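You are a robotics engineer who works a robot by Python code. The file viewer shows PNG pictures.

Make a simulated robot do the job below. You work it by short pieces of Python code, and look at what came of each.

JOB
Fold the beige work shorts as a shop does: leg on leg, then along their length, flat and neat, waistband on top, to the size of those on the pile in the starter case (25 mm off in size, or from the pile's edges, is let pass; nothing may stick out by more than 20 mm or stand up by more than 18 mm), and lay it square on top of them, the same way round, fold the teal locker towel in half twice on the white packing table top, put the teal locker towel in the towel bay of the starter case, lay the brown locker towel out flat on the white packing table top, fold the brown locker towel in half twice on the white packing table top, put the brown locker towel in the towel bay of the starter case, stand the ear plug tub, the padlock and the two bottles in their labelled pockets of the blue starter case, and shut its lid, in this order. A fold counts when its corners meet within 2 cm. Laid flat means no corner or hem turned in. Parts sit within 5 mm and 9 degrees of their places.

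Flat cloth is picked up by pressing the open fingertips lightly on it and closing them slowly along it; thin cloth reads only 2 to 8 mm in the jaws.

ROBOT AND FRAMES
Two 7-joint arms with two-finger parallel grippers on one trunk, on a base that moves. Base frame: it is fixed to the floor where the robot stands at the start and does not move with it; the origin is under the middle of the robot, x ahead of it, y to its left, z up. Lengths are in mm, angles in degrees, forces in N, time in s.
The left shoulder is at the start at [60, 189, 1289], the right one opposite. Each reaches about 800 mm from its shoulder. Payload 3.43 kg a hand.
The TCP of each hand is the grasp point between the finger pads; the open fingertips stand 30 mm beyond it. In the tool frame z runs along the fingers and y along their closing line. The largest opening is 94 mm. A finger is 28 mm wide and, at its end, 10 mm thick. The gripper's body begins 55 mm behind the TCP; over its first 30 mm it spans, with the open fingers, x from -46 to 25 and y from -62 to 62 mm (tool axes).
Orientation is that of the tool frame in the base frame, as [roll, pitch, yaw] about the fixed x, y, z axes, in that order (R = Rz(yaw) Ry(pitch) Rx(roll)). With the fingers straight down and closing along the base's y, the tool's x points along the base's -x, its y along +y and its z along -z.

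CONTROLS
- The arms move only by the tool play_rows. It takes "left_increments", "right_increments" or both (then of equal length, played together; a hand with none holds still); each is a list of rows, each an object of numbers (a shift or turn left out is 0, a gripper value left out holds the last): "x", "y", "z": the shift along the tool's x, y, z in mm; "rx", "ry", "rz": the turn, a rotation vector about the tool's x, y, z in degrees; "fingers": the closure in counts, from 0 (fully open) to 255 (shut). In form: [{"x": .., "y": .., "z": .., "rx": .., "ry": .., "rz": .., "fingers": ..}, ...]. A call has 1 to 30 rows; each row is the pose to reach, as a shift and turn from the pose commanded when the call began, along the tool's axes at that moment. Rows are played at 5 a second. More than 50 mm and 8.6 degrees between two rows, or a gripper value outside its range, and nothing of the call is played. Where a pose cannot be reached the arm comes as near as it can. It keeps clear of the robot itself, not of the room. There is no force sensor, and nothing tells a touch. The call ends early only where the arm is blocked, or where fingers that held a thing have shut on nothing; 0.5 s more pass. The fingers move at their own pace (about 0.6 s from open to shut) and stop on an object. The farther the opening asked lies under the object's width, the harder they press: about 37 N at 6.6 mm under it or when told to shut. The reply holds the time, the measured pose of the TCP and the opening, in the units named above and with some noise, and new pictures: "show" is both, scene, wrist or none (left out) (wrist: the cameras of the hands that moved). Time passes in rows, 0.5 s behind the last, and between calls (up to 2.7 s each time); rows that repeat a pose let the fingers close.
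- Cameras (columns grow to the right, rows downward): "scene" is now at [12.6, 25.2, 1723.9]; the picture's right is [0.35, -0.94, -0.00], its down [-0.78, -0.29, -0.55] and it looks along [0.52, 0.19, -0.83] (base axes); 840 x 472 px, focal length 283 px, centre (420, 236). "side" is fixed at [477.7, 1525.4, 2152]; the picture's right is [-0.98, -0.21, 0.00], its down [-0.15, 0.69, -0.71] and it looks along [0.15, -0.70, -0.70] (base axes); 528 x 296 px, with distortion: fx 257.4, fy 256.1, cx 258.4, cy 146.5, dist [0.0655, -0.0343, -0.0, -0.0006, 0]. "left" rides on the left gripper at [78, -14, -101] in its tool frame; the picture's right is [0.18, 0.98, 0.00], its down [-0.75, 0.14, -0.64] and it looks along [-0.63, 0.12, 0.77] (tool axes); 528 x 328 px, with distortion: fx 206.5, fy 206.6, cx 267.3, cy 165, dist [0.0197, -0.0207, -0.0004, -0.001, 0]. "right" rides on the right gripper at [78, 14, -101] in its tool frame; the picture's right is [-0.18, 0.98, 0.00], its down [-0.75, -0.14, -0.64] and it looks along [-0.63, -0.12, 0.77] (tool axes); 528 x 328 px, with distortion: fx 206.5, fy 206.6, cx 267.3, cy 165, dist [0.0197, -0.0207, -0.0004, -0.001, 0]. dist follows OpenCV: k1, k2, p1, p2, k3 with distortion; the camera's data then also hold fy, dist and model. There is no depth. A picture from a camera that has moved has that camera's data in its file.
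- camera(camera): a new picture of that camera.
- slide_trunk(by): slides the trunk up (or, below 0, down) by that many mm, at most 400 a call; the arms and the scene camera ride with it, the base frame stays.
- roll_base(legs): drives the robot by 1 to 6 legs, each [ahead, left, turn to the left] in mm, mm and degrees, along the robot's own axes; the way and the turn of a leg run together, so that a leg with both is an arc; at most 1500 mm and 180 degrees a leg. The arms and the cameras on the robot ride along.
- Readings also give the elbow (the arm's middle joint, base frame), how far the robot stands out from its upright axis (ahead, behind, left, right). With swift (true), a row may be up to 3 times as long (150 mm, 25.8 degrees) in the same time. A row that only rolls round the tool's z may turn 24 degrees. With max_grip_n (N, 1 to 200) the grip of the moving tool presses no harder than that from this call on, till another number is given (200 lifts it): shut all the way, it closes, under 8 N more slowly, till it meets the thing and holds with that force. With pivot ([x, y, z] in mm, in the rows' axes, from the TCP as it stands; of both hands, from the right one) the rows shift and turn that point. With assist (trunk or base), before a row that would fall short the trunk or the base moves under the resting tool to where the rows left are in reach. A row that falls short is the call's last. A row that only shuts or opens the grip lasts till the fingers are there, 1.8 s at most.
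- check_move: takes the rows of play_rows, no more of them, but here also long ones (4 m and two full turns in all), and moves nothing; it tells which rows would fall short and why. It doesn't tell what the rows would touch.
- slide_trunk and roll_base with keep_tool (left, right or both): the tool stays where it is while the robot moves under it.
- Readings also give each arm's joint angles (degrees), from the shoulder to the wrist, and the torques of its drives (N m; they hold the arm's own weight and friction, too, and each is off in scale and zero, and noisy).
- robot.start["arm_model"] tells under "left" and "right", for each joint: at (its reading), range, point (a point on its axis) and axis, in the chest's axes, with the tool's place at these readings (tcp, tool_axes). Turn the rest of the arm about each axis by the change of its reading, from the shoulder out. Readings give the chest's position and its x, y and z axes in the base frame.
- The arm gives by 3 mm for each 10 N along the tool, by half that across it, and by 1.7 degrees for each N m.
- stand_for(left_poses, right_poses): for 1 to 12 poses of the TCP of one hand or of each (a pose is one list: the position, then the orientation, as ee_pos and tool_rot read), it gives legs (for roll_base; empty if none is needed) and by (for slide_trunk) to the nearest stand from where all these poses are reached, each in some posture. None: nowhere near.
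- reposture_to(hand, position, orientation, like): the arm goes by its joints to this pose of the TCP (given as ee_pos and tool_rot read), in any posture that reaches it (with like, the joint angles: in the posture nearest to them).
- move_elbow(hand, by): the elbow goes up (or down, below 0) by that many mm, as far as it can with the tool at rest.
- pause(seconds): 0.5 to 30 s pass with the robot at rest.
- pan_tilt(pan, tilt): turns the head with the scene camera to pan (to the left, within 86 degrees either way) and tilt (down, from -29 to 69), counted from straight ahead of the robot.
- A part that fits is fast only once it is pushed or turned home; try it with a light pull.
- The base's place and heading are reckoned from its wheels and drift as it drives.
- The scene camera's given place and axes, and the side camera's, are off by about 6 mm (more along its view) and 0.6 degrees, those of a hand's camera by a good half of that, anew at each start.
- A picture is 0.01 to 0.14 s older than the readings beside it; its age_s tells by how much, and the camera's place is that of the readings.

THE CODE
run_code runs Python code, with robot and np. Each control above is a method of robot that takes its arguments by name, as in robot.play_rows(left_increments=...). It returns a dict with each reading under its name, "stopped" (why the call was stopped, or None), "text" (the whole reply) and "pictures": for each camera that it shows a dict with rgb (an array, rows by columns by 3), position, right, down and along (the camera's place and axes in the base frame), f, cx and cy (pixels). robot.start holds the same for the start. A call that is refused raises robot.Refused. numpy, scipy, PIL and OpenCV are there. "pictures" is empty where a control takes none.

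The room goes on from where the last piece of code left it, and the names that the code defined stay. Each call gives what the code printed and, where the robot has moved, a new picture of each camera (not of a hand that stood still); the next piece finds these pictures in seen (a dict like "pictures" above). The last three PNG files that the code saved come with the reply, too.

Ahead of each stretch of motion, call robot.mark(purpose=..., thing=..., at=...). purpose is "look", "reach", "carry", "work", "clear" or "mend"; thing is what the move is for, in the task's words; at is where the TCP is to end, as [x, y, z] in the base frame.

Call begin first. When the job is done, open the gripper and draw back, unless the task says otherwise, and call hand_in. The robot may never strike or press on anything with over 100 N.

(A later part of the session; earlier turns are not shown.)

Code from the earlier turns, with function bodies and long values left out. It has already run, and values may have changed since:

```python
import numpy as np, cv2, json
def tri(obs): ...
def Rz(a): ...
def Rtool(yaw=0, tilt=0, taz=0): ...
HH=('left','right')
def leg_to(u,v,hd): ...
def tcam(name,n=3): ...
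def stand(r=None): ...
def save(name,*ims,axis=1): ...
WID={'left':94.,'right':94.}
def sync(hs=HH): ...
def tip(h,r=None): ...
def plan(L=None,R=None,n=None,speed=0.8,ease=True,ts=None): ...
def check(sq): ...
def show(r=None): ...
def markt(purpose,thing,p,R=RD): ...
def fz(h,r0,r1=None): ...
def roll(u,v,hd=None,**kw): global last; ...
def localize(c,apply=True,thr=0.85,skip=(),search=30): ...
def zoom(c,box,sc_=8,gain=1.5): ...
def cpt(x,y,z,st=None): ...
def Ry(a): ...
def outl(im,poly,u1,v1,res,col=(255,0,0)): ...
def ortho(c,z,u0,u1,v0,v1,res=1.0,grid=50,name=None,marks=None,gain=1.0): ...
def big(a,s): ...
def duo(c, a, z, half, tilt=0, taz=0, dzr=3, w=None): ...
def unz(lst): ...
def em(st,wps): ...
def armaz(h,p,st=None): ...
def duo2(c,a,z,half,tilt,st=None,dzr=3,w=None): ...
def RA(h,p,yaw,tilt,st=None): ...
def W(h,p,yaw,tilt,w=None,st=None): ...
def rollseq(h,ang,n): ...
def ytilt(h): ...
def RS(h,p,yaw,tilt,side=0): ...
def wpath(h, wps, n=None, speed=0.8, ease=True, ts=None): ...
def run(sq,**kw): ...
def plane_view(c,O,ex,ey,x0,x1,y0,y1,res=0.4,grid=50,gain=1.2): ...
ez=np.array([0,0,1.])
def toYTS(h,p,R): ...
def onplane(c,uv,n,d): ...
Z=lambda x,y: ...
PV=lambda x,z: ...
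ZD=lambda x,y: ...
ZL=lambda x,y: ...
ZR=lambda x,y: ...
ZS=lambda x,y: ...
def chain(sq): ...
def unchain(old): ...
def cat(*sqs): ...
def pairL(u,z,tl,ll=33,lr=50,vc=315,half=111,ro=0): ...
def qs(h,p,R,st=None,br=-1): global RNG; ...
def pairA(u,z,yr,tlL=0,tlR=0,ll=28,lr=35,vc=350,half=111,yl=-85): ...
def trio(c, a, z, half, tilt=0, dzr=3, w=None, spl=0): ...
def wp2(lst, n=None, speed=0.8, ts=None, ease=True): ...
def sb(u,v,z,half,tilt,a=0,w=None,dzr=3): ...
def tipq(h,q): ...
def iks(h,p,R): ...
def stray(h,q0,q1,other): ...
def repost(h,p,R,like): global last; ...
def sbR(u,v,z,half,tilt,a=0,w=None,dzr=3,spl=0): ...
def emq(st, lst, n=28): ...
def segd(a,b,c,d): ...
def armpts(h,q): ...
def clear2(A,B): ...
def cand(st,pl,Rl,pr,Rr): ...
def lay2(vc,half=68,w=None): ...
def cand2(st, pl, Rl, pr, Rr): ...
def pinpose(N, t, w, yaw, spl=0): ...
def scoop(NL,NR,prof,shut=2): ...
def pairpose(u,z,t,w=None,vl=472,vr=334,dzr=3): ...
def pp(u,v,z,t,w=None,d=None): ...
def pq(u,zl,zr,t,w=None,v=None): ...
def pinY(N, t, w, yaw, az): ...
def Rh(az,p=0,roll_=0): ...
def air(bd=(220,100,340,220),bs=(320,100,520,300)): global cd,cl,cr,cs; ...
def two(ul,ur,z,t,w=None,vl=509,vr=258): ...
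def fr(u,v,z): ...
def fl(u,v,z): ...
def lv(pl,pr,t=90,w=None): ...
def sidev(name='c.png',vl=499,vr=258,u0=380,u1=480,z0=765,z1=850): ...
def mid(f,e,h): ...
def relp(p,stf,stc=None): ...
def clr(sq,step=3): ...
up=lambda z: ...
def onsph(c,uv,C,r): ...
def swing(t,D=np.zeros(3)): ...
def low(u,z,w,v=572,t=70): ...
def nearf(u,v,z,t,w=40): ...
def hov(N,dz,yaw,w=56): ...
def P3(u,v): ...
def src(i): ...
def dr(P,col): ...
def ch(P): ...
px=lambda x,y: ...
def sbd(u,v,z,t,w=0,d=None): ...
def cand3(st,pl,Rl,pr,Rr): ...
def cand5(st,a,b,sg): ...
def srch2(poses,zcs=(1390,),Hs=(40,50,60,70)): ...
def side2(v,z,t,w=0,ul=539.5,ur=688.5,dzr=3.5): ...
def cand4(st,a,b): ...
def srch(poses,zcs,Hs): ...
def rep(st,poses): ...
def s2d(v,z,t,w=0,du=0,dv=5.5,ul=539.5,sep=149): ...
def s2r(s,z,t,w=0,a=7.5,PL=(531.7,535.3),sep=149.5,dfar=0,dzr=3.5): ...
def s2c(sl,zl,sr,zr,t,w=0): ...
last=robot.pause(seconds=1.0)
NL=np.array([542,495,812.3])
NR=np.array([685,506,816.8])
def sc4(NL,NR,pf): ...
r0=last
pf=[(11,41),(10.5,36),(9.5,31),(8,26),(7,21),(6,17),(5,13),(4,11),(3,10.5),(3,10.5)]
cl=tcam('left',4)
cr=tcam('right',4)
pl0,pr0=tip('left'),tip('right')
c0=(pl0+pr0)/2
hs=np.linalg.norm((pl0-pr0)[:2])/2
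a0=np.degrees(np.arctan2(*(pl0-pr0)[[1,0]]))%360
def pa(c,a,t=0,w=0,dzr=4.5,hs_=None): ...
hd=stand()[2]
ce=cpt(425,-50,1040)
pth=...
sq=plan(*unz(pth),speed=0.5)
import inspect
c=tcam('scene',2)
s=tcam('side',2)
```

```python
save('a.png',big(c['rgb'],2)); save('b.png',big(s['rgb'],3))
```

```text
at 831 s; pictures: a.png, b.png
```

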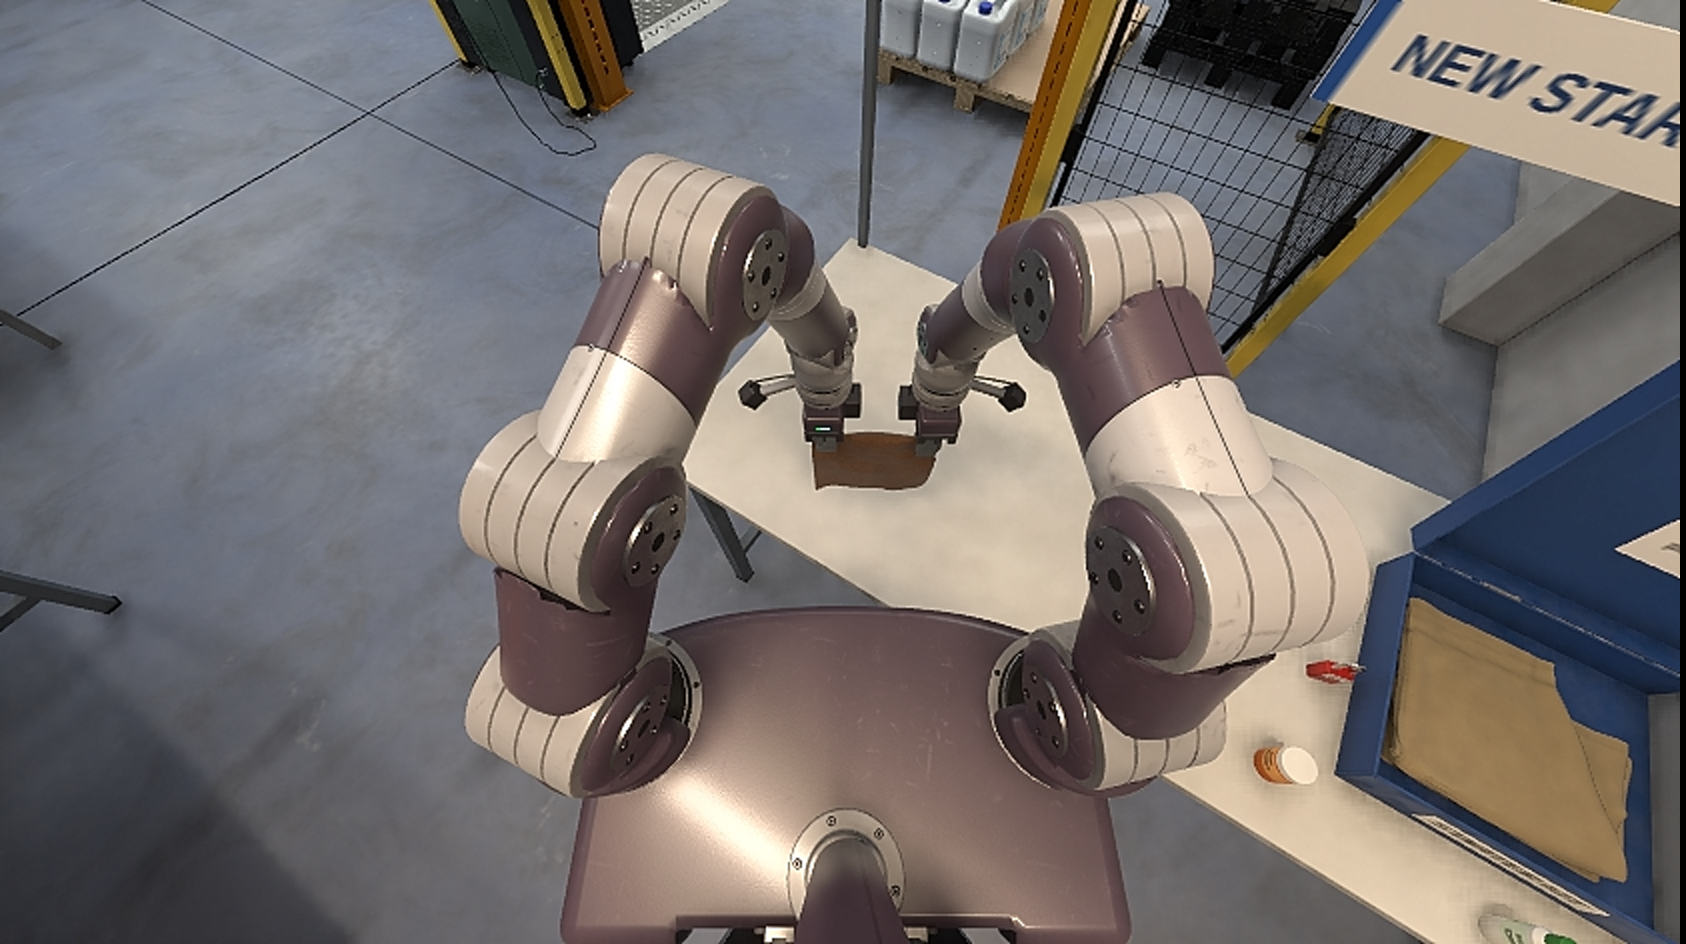

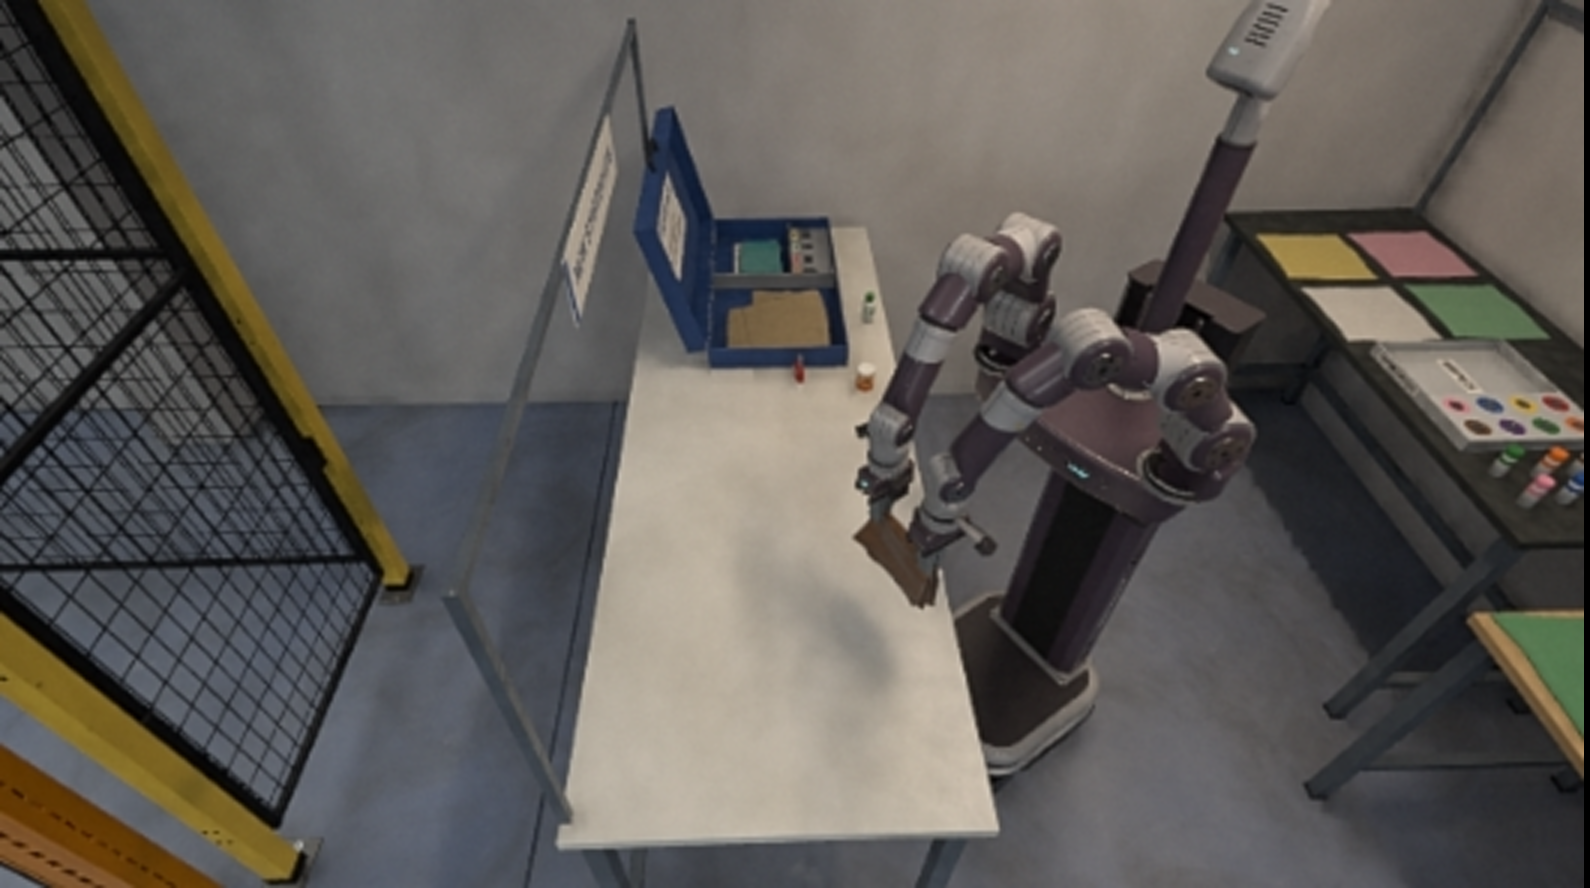

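```python
stF=np.array([435,-700,0,1317.])
for c_,t in[((910,-800,1000),0),((910,-800,915),0),((870,-800,880),5),((795,-800,835),5),((795,-800,835),0),((770,-800,835),-5)]:
    L,R=pa(c_,90,t); print(c_,t,cand(stF,L[0],L[1],R[0],R[1]))
# path of the base
st=stand(); lg=leg_to(435,-700,0); print(lg)
for f in np.linspace(0,1,6):
    th=np.radians(lg[2]*f)+1e-9; V=np.array([[np.sin(th),-(1-np.cos(th))],[1-np.cos(th),np.sin(th)]])/th
    p=st[:2]+Rz(st[2])[:2,:2]@(V@np.array(lg[:2])*f); hd=st[2]+lg[2]*f
    print(np.round(p),round(hd,1),np.round(p+Rz(hd)[:2,:2]@[425,-50]))
import linecache
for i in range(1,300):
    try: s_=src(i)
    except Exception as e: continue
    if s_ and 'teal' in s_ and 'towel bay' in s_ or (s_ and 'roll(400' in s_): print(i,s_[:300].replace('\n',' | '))
```

```text
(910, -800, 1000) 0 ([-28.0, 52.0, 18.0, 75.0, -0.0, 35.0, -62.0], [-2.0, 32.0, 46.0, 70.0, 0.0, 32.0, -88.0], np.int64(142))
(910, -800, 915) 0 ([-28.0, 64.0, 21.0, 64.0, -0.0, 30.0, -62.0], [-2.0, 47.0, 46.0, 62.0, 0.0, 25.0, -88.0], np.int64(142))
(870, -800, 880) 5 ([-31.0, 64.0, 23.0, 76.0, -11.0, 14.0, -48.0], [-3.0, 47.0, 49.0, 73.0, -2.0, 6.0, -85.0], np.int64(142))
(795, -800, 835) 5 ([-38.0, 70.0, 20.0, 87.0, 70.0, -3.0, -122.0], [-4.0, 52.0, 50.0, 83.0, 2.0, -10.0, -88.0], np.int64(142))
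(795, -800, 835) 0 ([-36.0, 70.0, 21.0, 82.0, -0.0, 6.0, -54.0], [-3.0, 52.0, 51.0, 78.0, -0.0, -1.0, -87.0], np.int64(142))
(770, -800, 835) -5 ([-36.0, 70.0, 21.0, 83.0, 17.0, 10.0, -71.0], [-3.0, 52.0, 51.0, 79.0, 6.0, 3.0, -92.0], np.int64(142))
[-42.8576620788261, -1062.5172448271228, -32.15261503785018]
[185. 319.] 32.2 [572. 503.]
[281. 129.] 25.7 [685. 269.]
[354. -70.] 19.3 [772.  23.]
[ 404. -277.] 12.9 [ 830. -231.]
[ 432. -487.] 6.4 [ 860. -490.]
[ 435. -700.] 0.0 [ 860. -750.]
at 831 s; pictures: none, as the robot has not moved
```

```python
for stF in [np.array(x,float) for x in([400,-705,0,1317],[380,-705,0,1317],[400,-705,0,1260],[430,-705,0,1240])]:
  print(stF)
  for c_,t in[((910,-800,1000),0),((910,-800,915),0),((795,-800,835),5),((795,-800,835),0),((770,-800,835),-5)]:
    L,R=pa(c_,90,t); print('  ',c_,t,cand(stF,L[0],L[1],R[0],R[1]))
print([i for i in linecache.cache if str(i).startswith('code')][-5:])
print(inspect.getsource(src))
```

```text
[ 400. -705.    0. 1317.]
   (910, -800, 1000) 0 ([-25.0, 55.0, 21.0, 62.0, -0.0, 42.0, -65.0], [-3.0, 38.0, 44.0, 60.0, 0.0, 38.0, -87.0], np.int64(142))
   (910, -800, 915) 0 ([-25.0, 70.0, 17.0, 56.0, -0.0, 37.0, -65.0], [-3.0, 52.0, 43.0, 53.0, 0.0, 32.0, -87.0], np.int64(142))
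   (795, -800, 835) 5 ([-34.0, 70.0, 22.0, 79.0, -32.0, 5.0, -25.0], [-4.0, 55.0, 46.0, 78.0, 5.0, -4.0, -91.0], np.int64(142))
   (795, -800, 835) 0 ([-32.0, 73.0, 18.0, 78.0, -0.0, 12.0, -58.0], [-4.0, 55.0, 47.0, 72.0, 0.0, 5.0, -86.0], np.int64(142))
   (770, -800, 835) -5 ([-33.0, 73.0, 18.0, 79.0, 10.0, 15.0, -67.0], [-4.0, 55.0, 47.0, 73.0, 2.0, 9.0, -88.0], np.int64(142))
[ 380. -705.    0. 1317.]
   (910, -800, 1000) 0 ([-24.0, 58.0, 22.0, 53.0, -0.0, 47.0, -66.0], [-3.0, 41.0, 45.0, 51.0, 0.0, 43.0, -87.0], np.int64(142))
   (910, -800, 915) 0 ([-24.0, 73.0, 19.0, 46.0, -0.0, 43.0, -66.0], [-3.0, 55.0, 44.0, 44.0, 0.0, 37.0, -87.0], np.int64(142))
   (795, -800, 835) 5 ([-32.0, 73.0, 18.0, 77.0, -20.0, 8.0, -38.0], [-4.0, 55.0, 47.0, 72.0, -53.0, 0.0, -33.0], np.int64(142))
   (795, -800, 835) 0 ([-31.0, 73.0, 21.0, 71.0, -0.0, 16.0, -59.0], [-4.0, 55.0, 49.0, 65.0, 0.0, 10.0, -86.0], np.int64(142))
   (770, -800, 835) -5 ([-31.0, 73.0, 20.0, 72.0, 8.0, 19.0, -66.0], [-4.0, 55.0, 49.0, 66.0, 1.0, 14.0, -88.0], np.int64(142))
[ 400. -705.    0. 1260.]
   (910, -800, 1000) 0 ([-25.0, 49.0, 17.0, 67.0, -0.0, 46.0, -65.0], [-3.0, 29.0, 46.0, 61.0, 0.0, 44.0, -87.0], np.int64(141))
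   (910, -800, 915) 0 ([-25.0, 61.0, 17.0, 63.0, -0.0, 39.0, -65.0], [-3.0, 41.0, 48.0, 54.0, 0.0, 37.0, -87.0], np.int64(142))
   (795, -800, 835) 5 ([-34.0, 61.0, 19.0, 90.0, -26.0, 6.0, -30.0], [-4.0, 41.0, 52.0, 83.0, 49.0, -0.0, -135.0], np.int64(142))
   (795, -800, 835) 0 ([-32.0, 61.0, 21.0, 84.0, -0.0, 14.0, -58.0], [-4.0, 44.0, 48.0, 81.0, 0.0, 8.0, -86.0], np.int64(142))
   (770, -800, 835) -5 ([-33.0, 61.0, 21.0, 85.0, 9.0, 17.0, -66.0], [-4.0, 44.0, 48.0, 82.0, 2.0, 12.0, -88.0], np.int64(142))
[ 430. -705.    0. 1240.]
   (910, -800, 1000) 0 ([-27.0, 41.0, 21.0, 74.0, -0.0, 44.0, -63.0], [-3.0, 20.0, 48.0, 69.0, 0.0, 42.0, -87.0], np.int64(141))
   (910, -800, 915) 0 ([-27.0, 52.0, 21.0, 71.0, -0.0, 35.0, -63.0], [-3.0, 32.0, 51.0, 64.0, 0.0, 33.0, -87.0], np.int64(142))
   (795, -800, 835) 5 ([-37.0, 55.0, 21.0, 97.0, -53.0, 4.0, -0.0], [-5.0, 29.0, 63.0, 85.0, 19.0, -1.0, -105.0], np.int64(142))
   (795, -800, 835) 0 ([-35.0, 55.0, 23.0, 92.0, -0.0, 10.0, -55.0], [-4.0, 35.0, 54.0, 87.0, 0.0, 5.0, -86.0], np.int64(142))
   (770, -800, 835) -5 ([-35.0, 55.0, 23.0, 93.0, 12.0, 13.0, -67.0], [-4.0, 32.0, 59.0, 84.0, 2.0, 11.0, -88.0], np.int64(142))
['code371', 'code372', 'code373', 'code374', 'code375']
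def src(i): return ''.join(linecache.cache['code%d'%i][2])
at 831 s; pictures: none, as the robot has not moved
```

```python
markt('carry','brown locker towel',(905,-800,1000))
roll(392,-700,0)
cs=localize(tcam('scene',4),search=45,skip=('shNL','towL','towR')); sync(); WID['left']=WID['right']=0
show()
save('a.png',big(cs['rgb'],2))
save('b.png',ortho(cs,824,560,1000,-1020,-560,0.6,50,gain=1.3))
```

```text
fix deg -0.38 [13.9 17.3] [('tabBL 0.86', [-0.2, -1.0]), ('lbLock 0.92', [-0.4, 0.3]), ('lbGel 0.86', [-0.1, 0.3]), ('lbCream 0.88', [-0.5, 0.3]), ('pkCream 0.92', [1.6, -0.1])]
t 836.3 stop None stand [ 414.8 -683.5    1.3 1316.7]
  left tip [ 838.4 -650.8 1040.5] err [0. 0. 0.] z [0.0, -0.01, -1.0] w 8.5 q [-24.3, 36.0, 20.7, 97.2, 0.7, 25.9, -66.2] tq [1.76, -12.21, -9.97, -1.48, -0.65, 0.33, -0.27]
  right tip [ 841.5 -789.4 1045.1] err [0. 0. 0.] z [0.0, 0.0, -1.0] w 11.2 q [-11.6, 16.9, 49.7, 84.2, 0.1, 29.0, -78.5] tq [0.81, -11.61, -6.65, -3.27, -0.73, 0.46, 0.01]
at 837 s; pictures: scene, right, left, side, a.png, b.png
```

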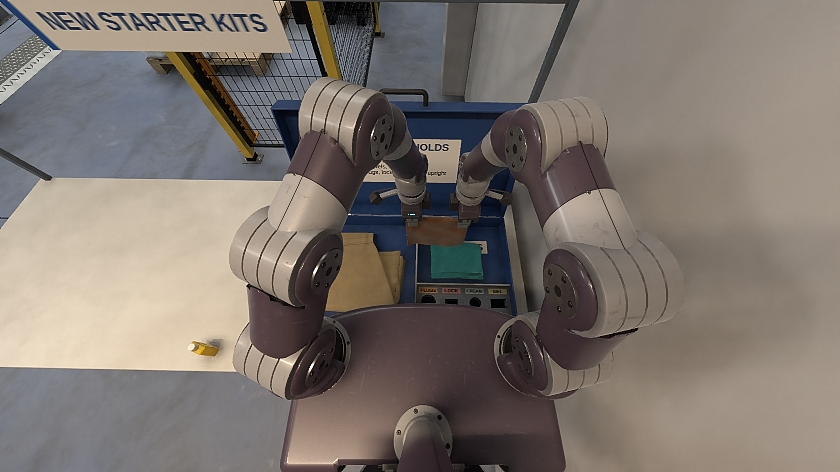

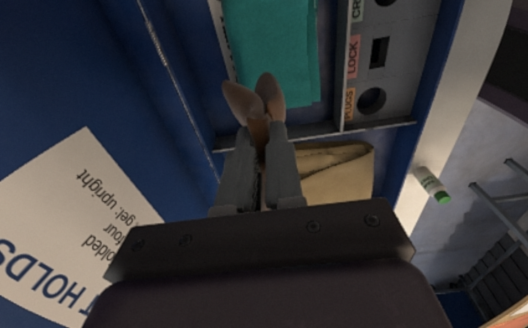

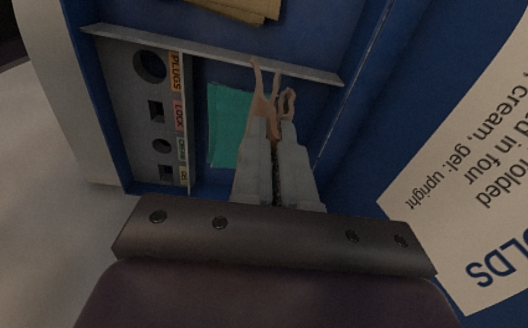

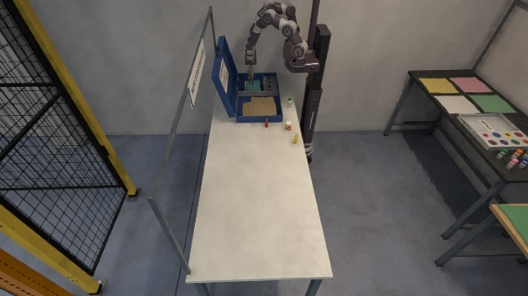

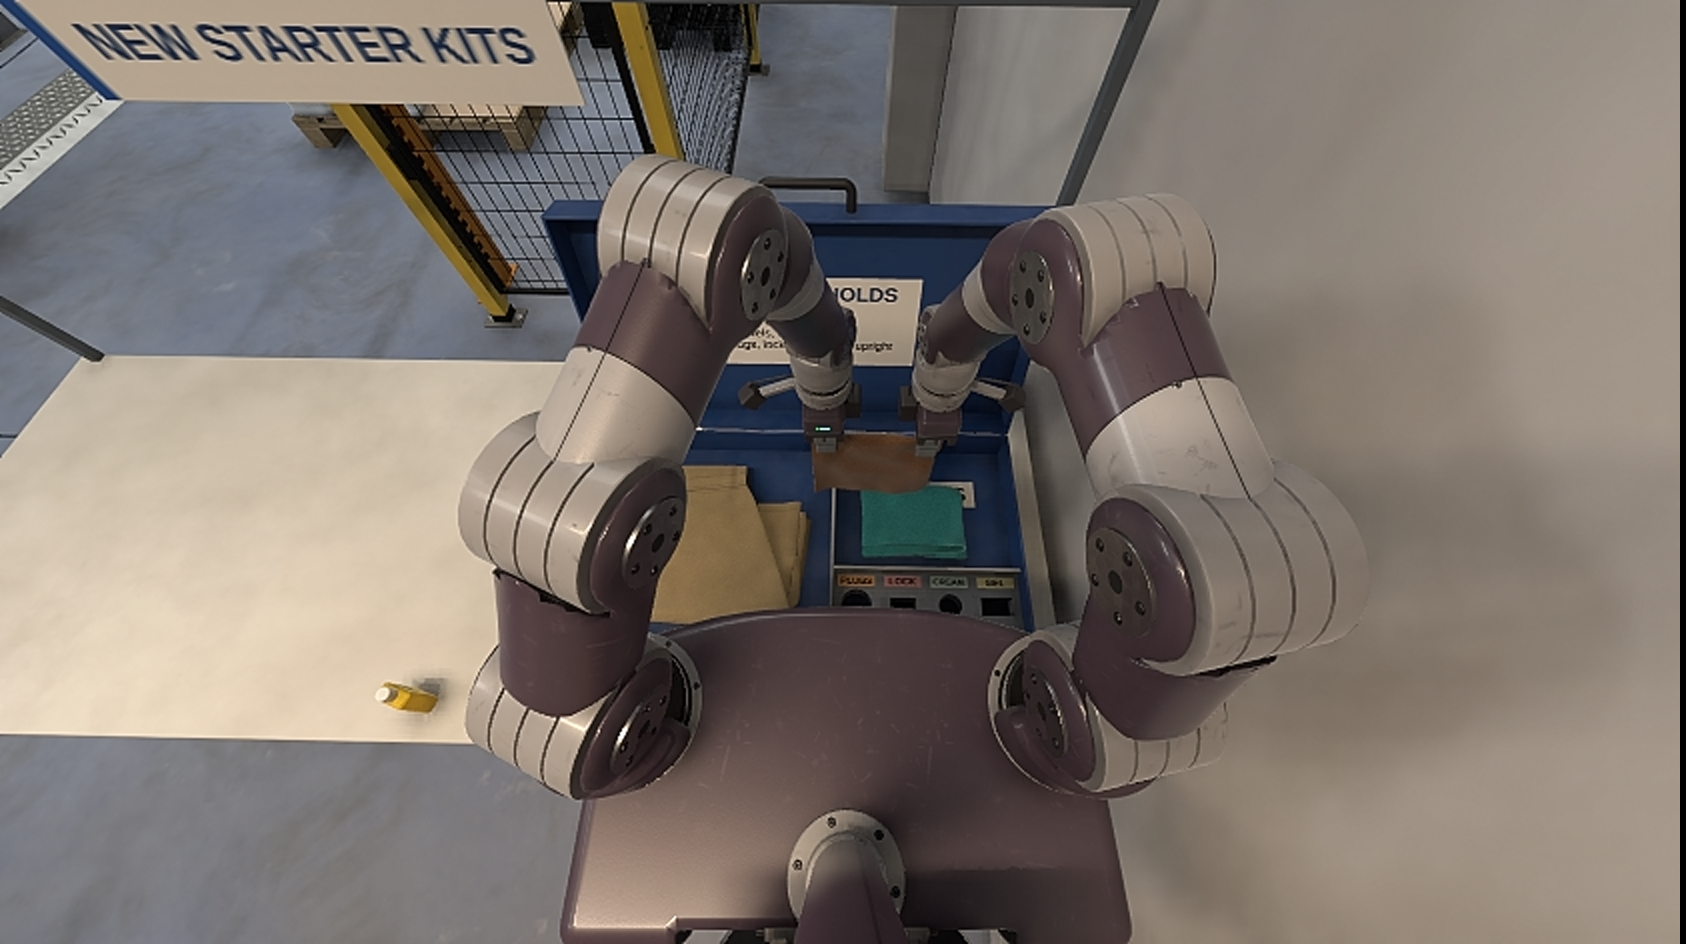

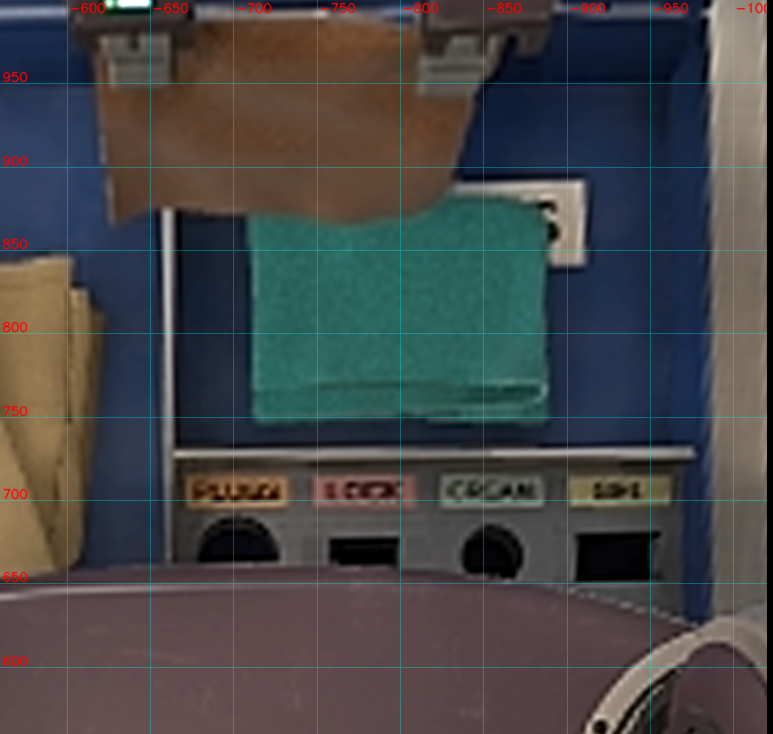

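```python
hs=68.6
W=[pa((875,-785,1010),90.5),pa((903,-799,960),90),pa((903,-799,928),90)]
sq=plan([w[0] for w in W],[w[1] for w in W],n=9)
print(check(sq)[:200],clr(sq))
markt('carry','brown locker towel',(903,-799,928))
run(sq); show()
cl=tcam('left',2);cr=tcam('right',2);cd=tcam('side',4);cs=tcam('scene',2)
save('a.png',zoom(cl,(130,0,370,230),3.7),zoom(cr,(170,0,410,230),3.7))
save('b.png',zoom(cd,(225,50,290,110),12,1.5),zoom(cs,(390,190,530,320),6,1.3))
```

```text
every row is in reach [(138, 33, 29), (137, 38, 31), (137, 36, 29)]
t 839.4 stop None stand [ 414.7 -683.4    1.3 1316.9]
  left tip [ 902.8 -731.4  927.8] err [-0.2 -1.  -0.2] z [-0.0, 0.0, -1.0] w 8.5 q [-30.1, 67.3, 13.5, 65.1, -0.3, 34.1, -60.3] tq [-0.2, -15.77, -12.15, -2.92, -0.32, 0.13, -0.17]
  right tip [ 903.  -869.1  932.2] err [ 0.  -1.5 -0.3] z [-0.0, 0.0, -1.0] w 11.2 q [0.7, 44.1, 45.9, 63.8, 0.2, 26.0, -90.0] tq [-0.82, -14.17, -6.91, -3.81, -0.23, 0.02, 0.07]
at 840 s; pictures: scene, right, left, side, a.png, b.png
```

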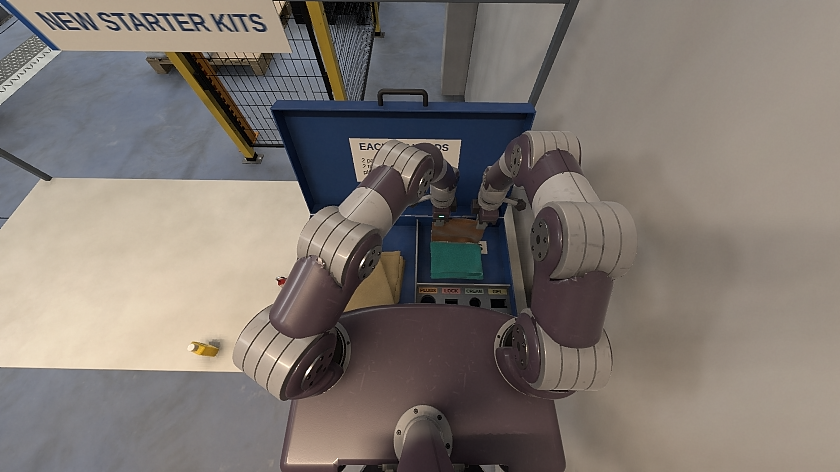

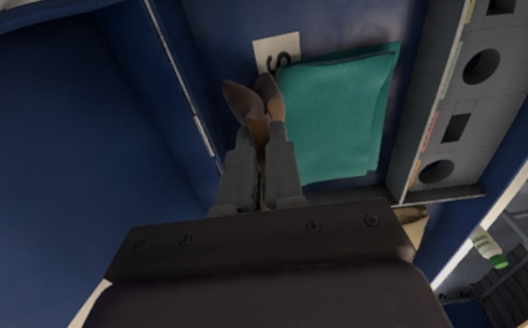

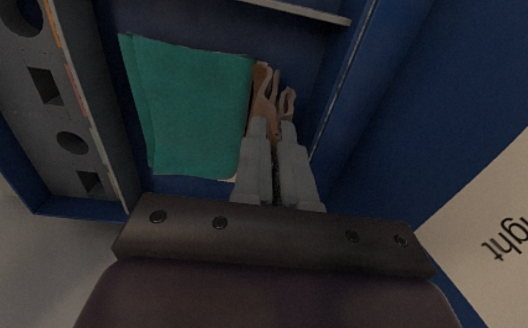

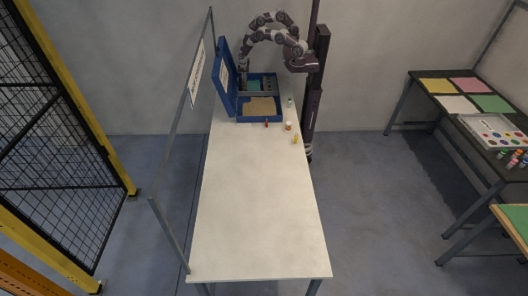

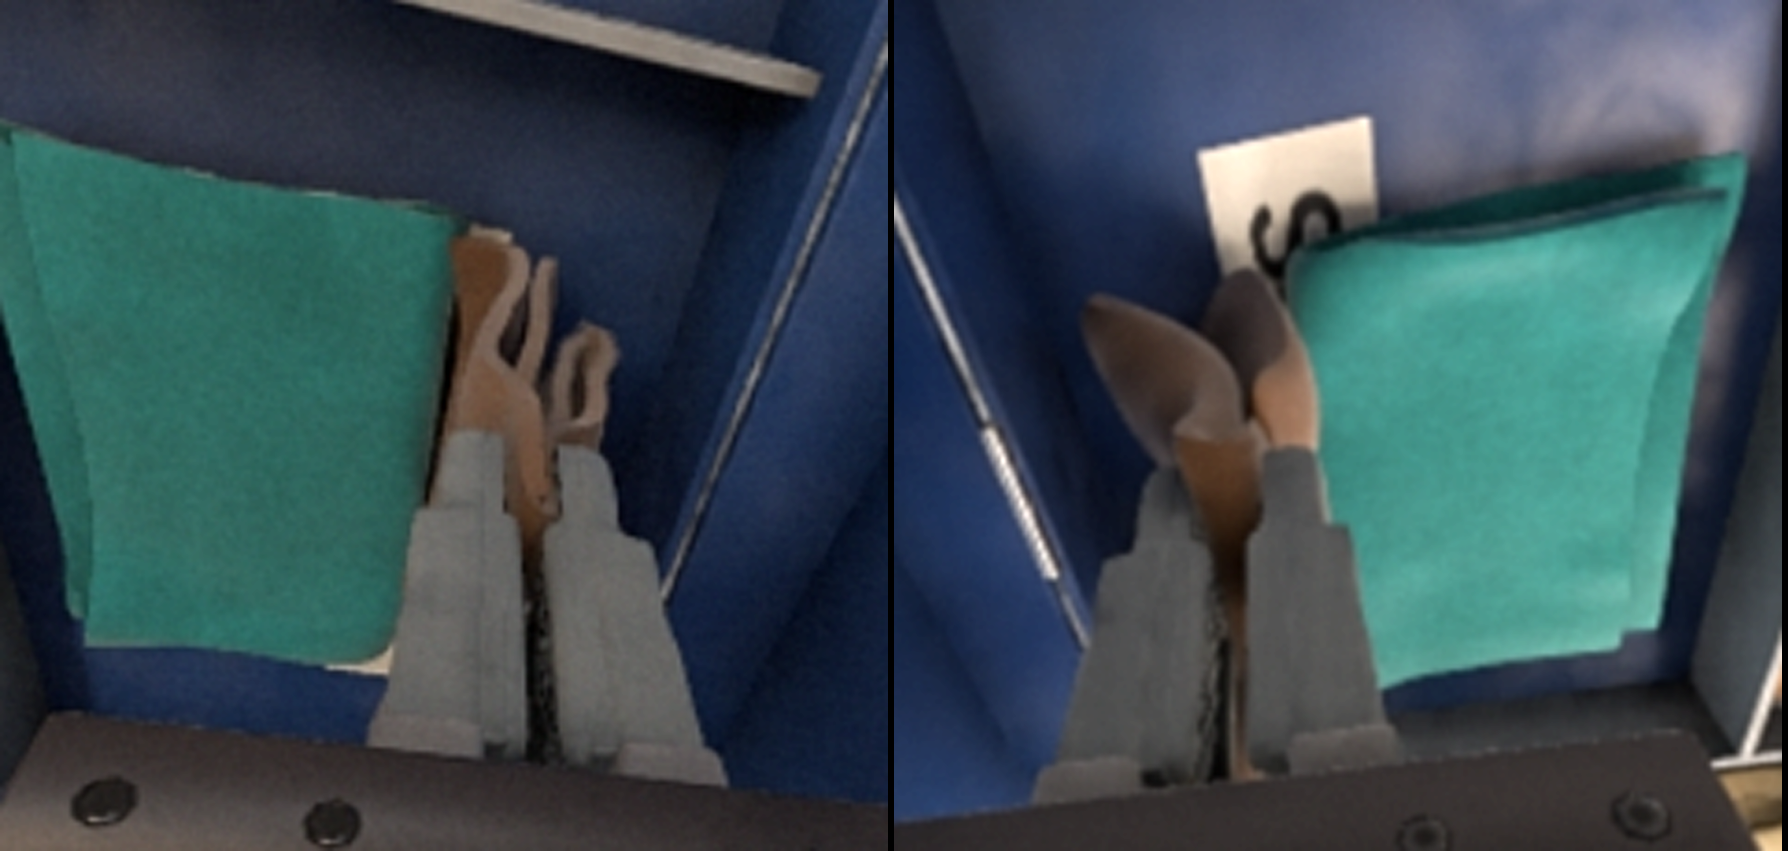

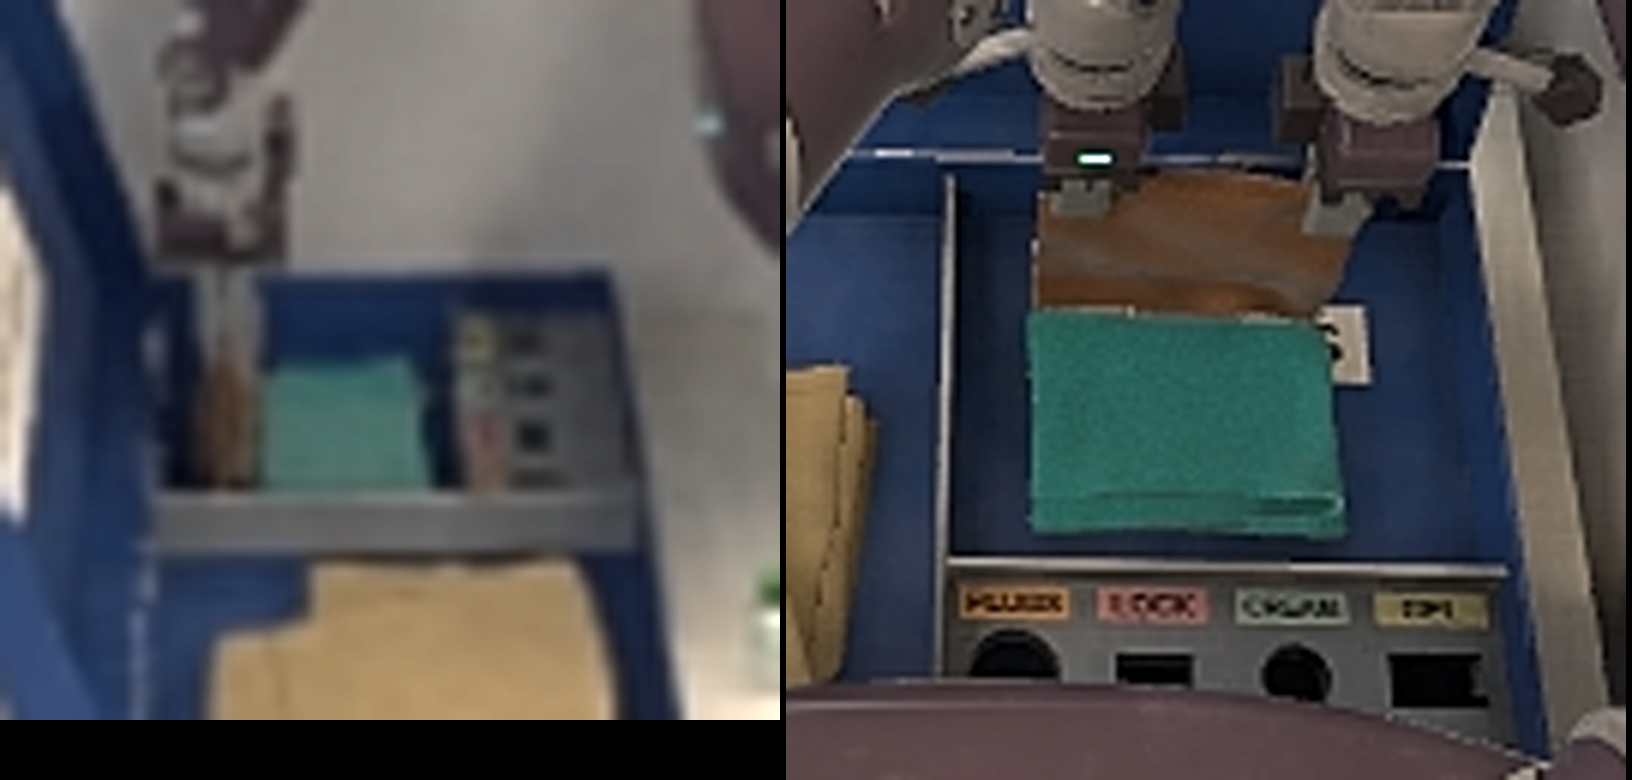

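```python
L1l=(130+452/3.7,238/3.7); L1s=(390+(1038-786)/6,190+305/6)
print(tri([(cl,L1l),(cs,L1s)]))
for nm,uv in[('L1',L1l),('L2',(130+545/3.7,258/3.7)),('L3',(130+585/3.7,325/3.7)),('L4',(130+612/3.7,335/3.7))]:
    print(nm,[np.round(onplane(cl,uv,np.array([0,v,0.]),np.array([0,1.,0])),0).tolist() for v in(-708,-712,-718,-724)])
im=plane_view(cs,np.array([897,0,0.]),np.array([0,-1.,0]),ez,690,920,790,1000,0.3,20)
save('a.png',im)
```

```text
(array([ 885. , -716.1,  828. ]), [array([0.1, 0.5]), array([-0.1,  0.1])])
L1 [[914.0, -0.0, 3586.0], [914.0, -0.0, 3586.0], [914.0, -0.0, 3586.0], [914.0, -0.0, 3586.0]]
L2 [[623.0, -0.0, 3576.0], [623.0, -0.0, 3576.0], [623.0, -0.0, 3576.0], [623.0, -0.0, 3576.0]]
L3 [[542.0, -0.0, 3043.0], [542.0, -0.0, 3043.0], [542.0, -0.0, 3043.0], [542.0, -0.0, 3043.0]]
L4 [[474.0, -0.0, 3008.0], [474.0, -0.0, 3008.0], [474.0, -0.0, 3008.0], [474.0, -0.0, 3008.0]]
at 840 s; pictures: a.png
```

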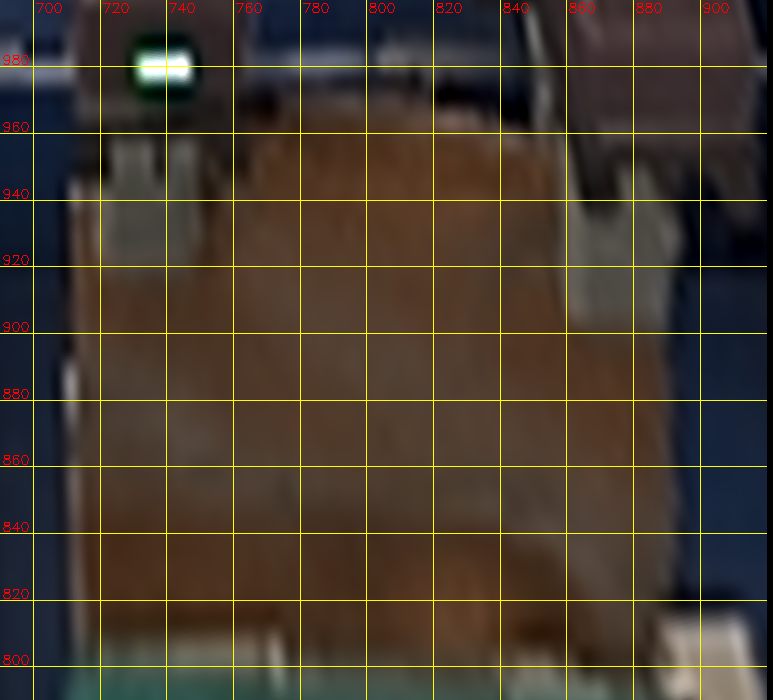

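```python
W=[pa((909,-799,915),90),pa((882,-799,899),90.5),pa((846,-799,873),91,-1),pa((812,-799,851),91.7,-3),pa((795,-799,842),92,-5)]
sq=plan([w[0] for w in W],[w[1] for w in W],n=14)
print(check(sq)[:200],clr(sq))
markt('carry','brown locker towel',(795,-799,842))
r0=last
run(sq); show(); print(fz('left',r0),fz('right',r0))
def bay():
    global cl,cr,cd,cs
    cl=tcam('left',2);cr=tcam('right',2);cd=tcam('side',4);cs=tcam('scene',2)
    save('a.png',zoom(cl,(150,0,390,230),3.7),zoom(cr,(130,0,370,230),3.7))
    save('b.png',zoom(cd,(225,50,290,110),12,1.5),zoom(cs,(390,190,530,320),6,1.3))
bay()
```

```text
every row is in reach [(137, 35, 26), (137, 28, 21), (137, 23, 15), (137, 21, 14), (137, 22, 14)]
t 843.1 stop None stand [ 414.7 -683.4    1.3 1317. ]
  left tip [ 792.6 -731.7  842.6] err [-0.1 -1.3  0.6] z [-0.08, -0.01, -1.0] w 8.5 q [-36.1, 69.9, 23.2, 71.4, 8.9, 19.3, -61.5] tq [-0.07, -13.25, -9.3, -0.91, 0.04, 0.45, -0.09]
  right tip [ 797.5 -868.9  847. ] err [ 0.1 -1.4  0.5] z [-0.08, -0.0, -1.0] w 11.2 q [0.4, 49.7, 55.1, 67.7, -0.8, 12.3, -90.5] tq [-0.58, -10.89, -4.53, -1.37, -0.11, 0.39, -0.11]
(np.float64(8.263369628458765), [0.13, 2.52, 2.85, 2.01, 0.36, 0.32, 0.08]) (np.float64(11.452865849774351), [0.24, 3.28, 2.38, 2.44, 0.12, 0.37, -0.18])
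at 843 s; pictures: scene, right, left, side, a.png, b.png
```

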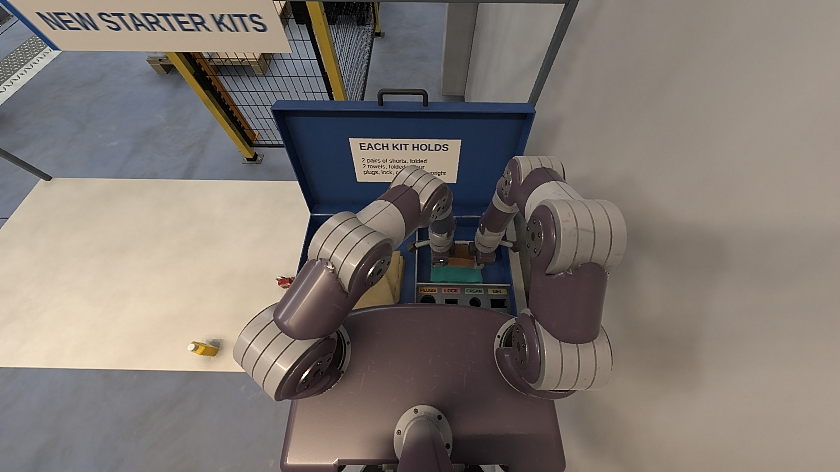

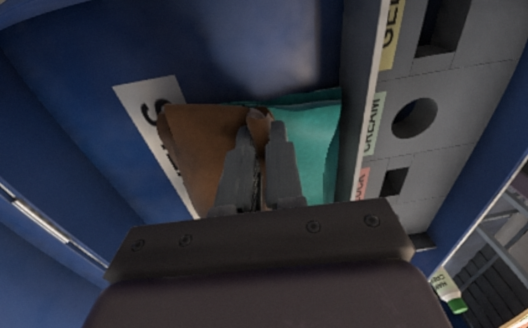

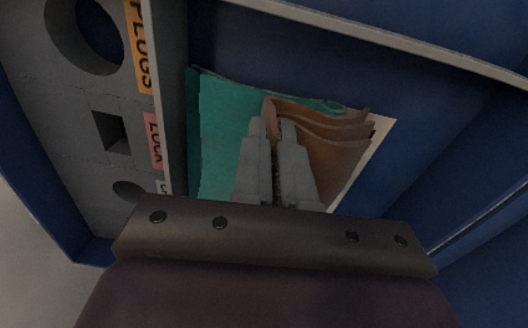

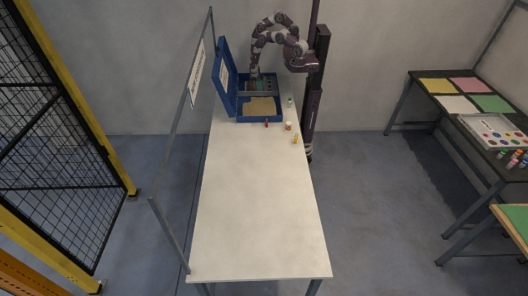

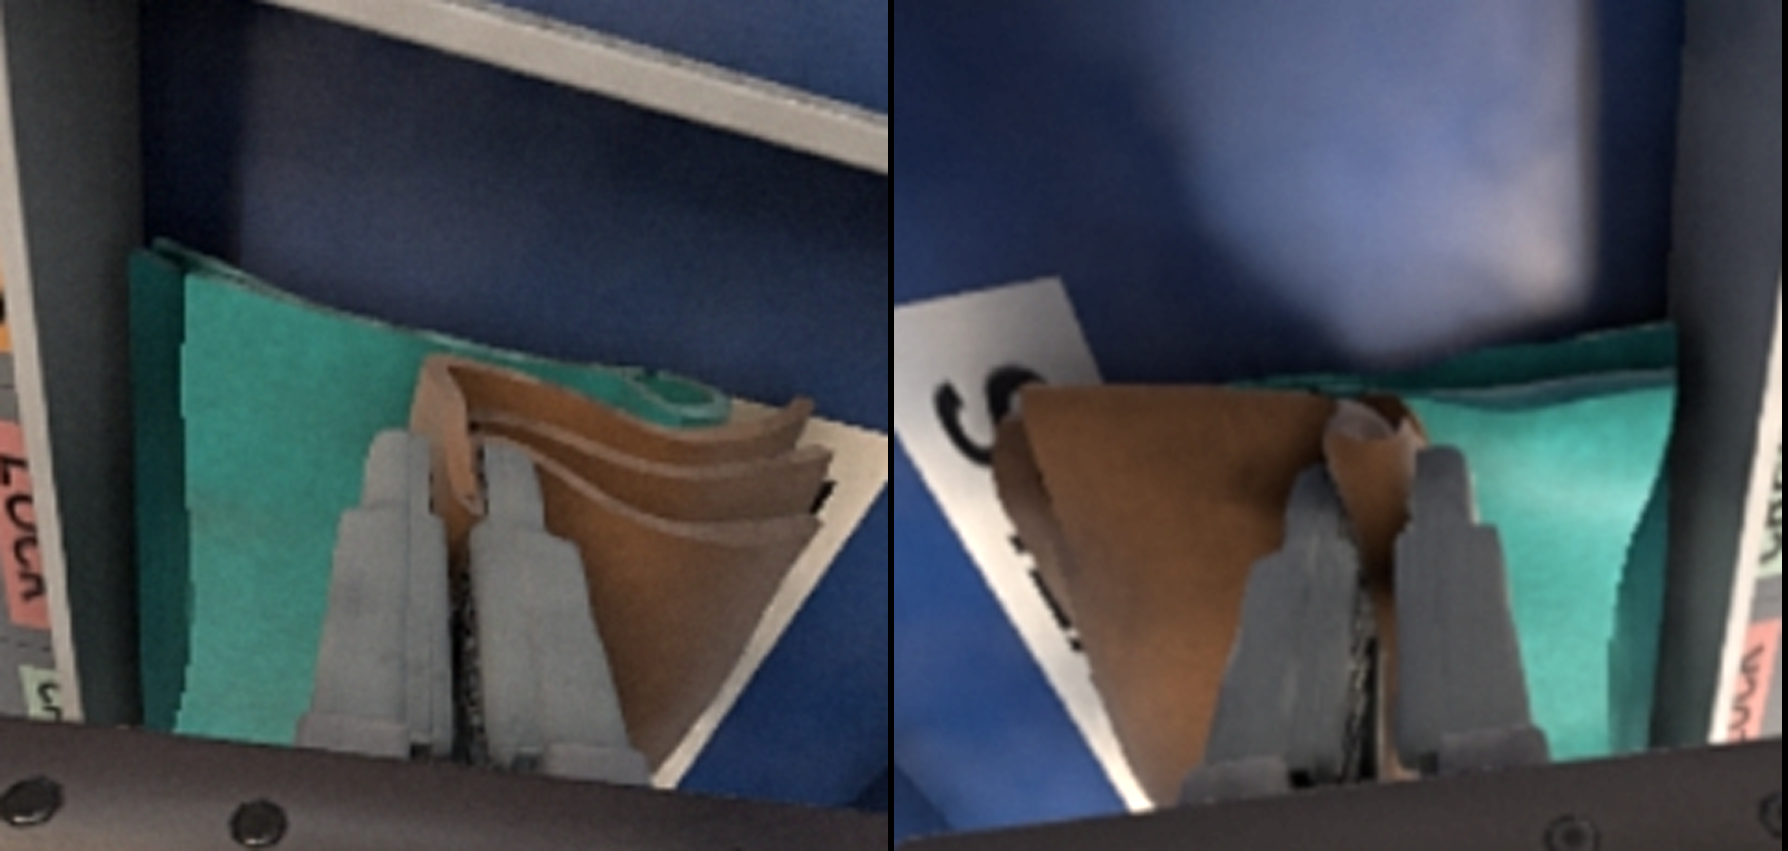

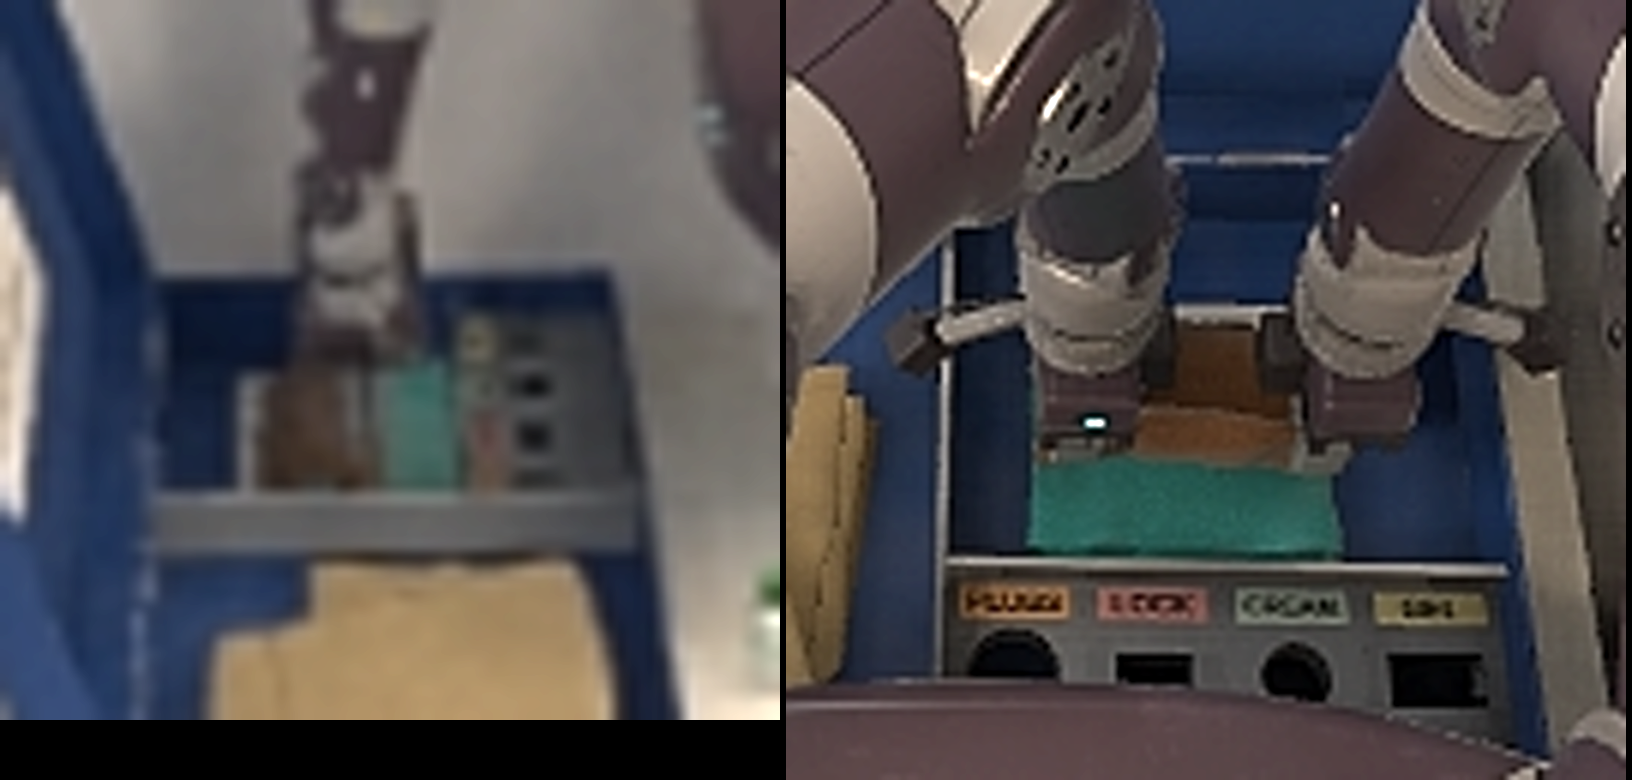

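```python
cl=tcam('left',4);cr=tcam('right',4)
save('a.png',zoom(cl,(270,80,400,180),9,1.7))
save('b.png',ortho(cl,818,715,920,-790,-690,0.16,10,gain=1.7),ortho(cr,818,715,920,-920,-820,0.16,10,gain=1.3))
save('c.png',zoom(cl,(170,45,260,125),10,2.0))
print(cl['position'],cr['position'])
```

```text
[ 785.5 -654.9  975.1] [ 795.9 -945.9  978. ]
at 843 s; pictures: a.png, b.png, c.png
```

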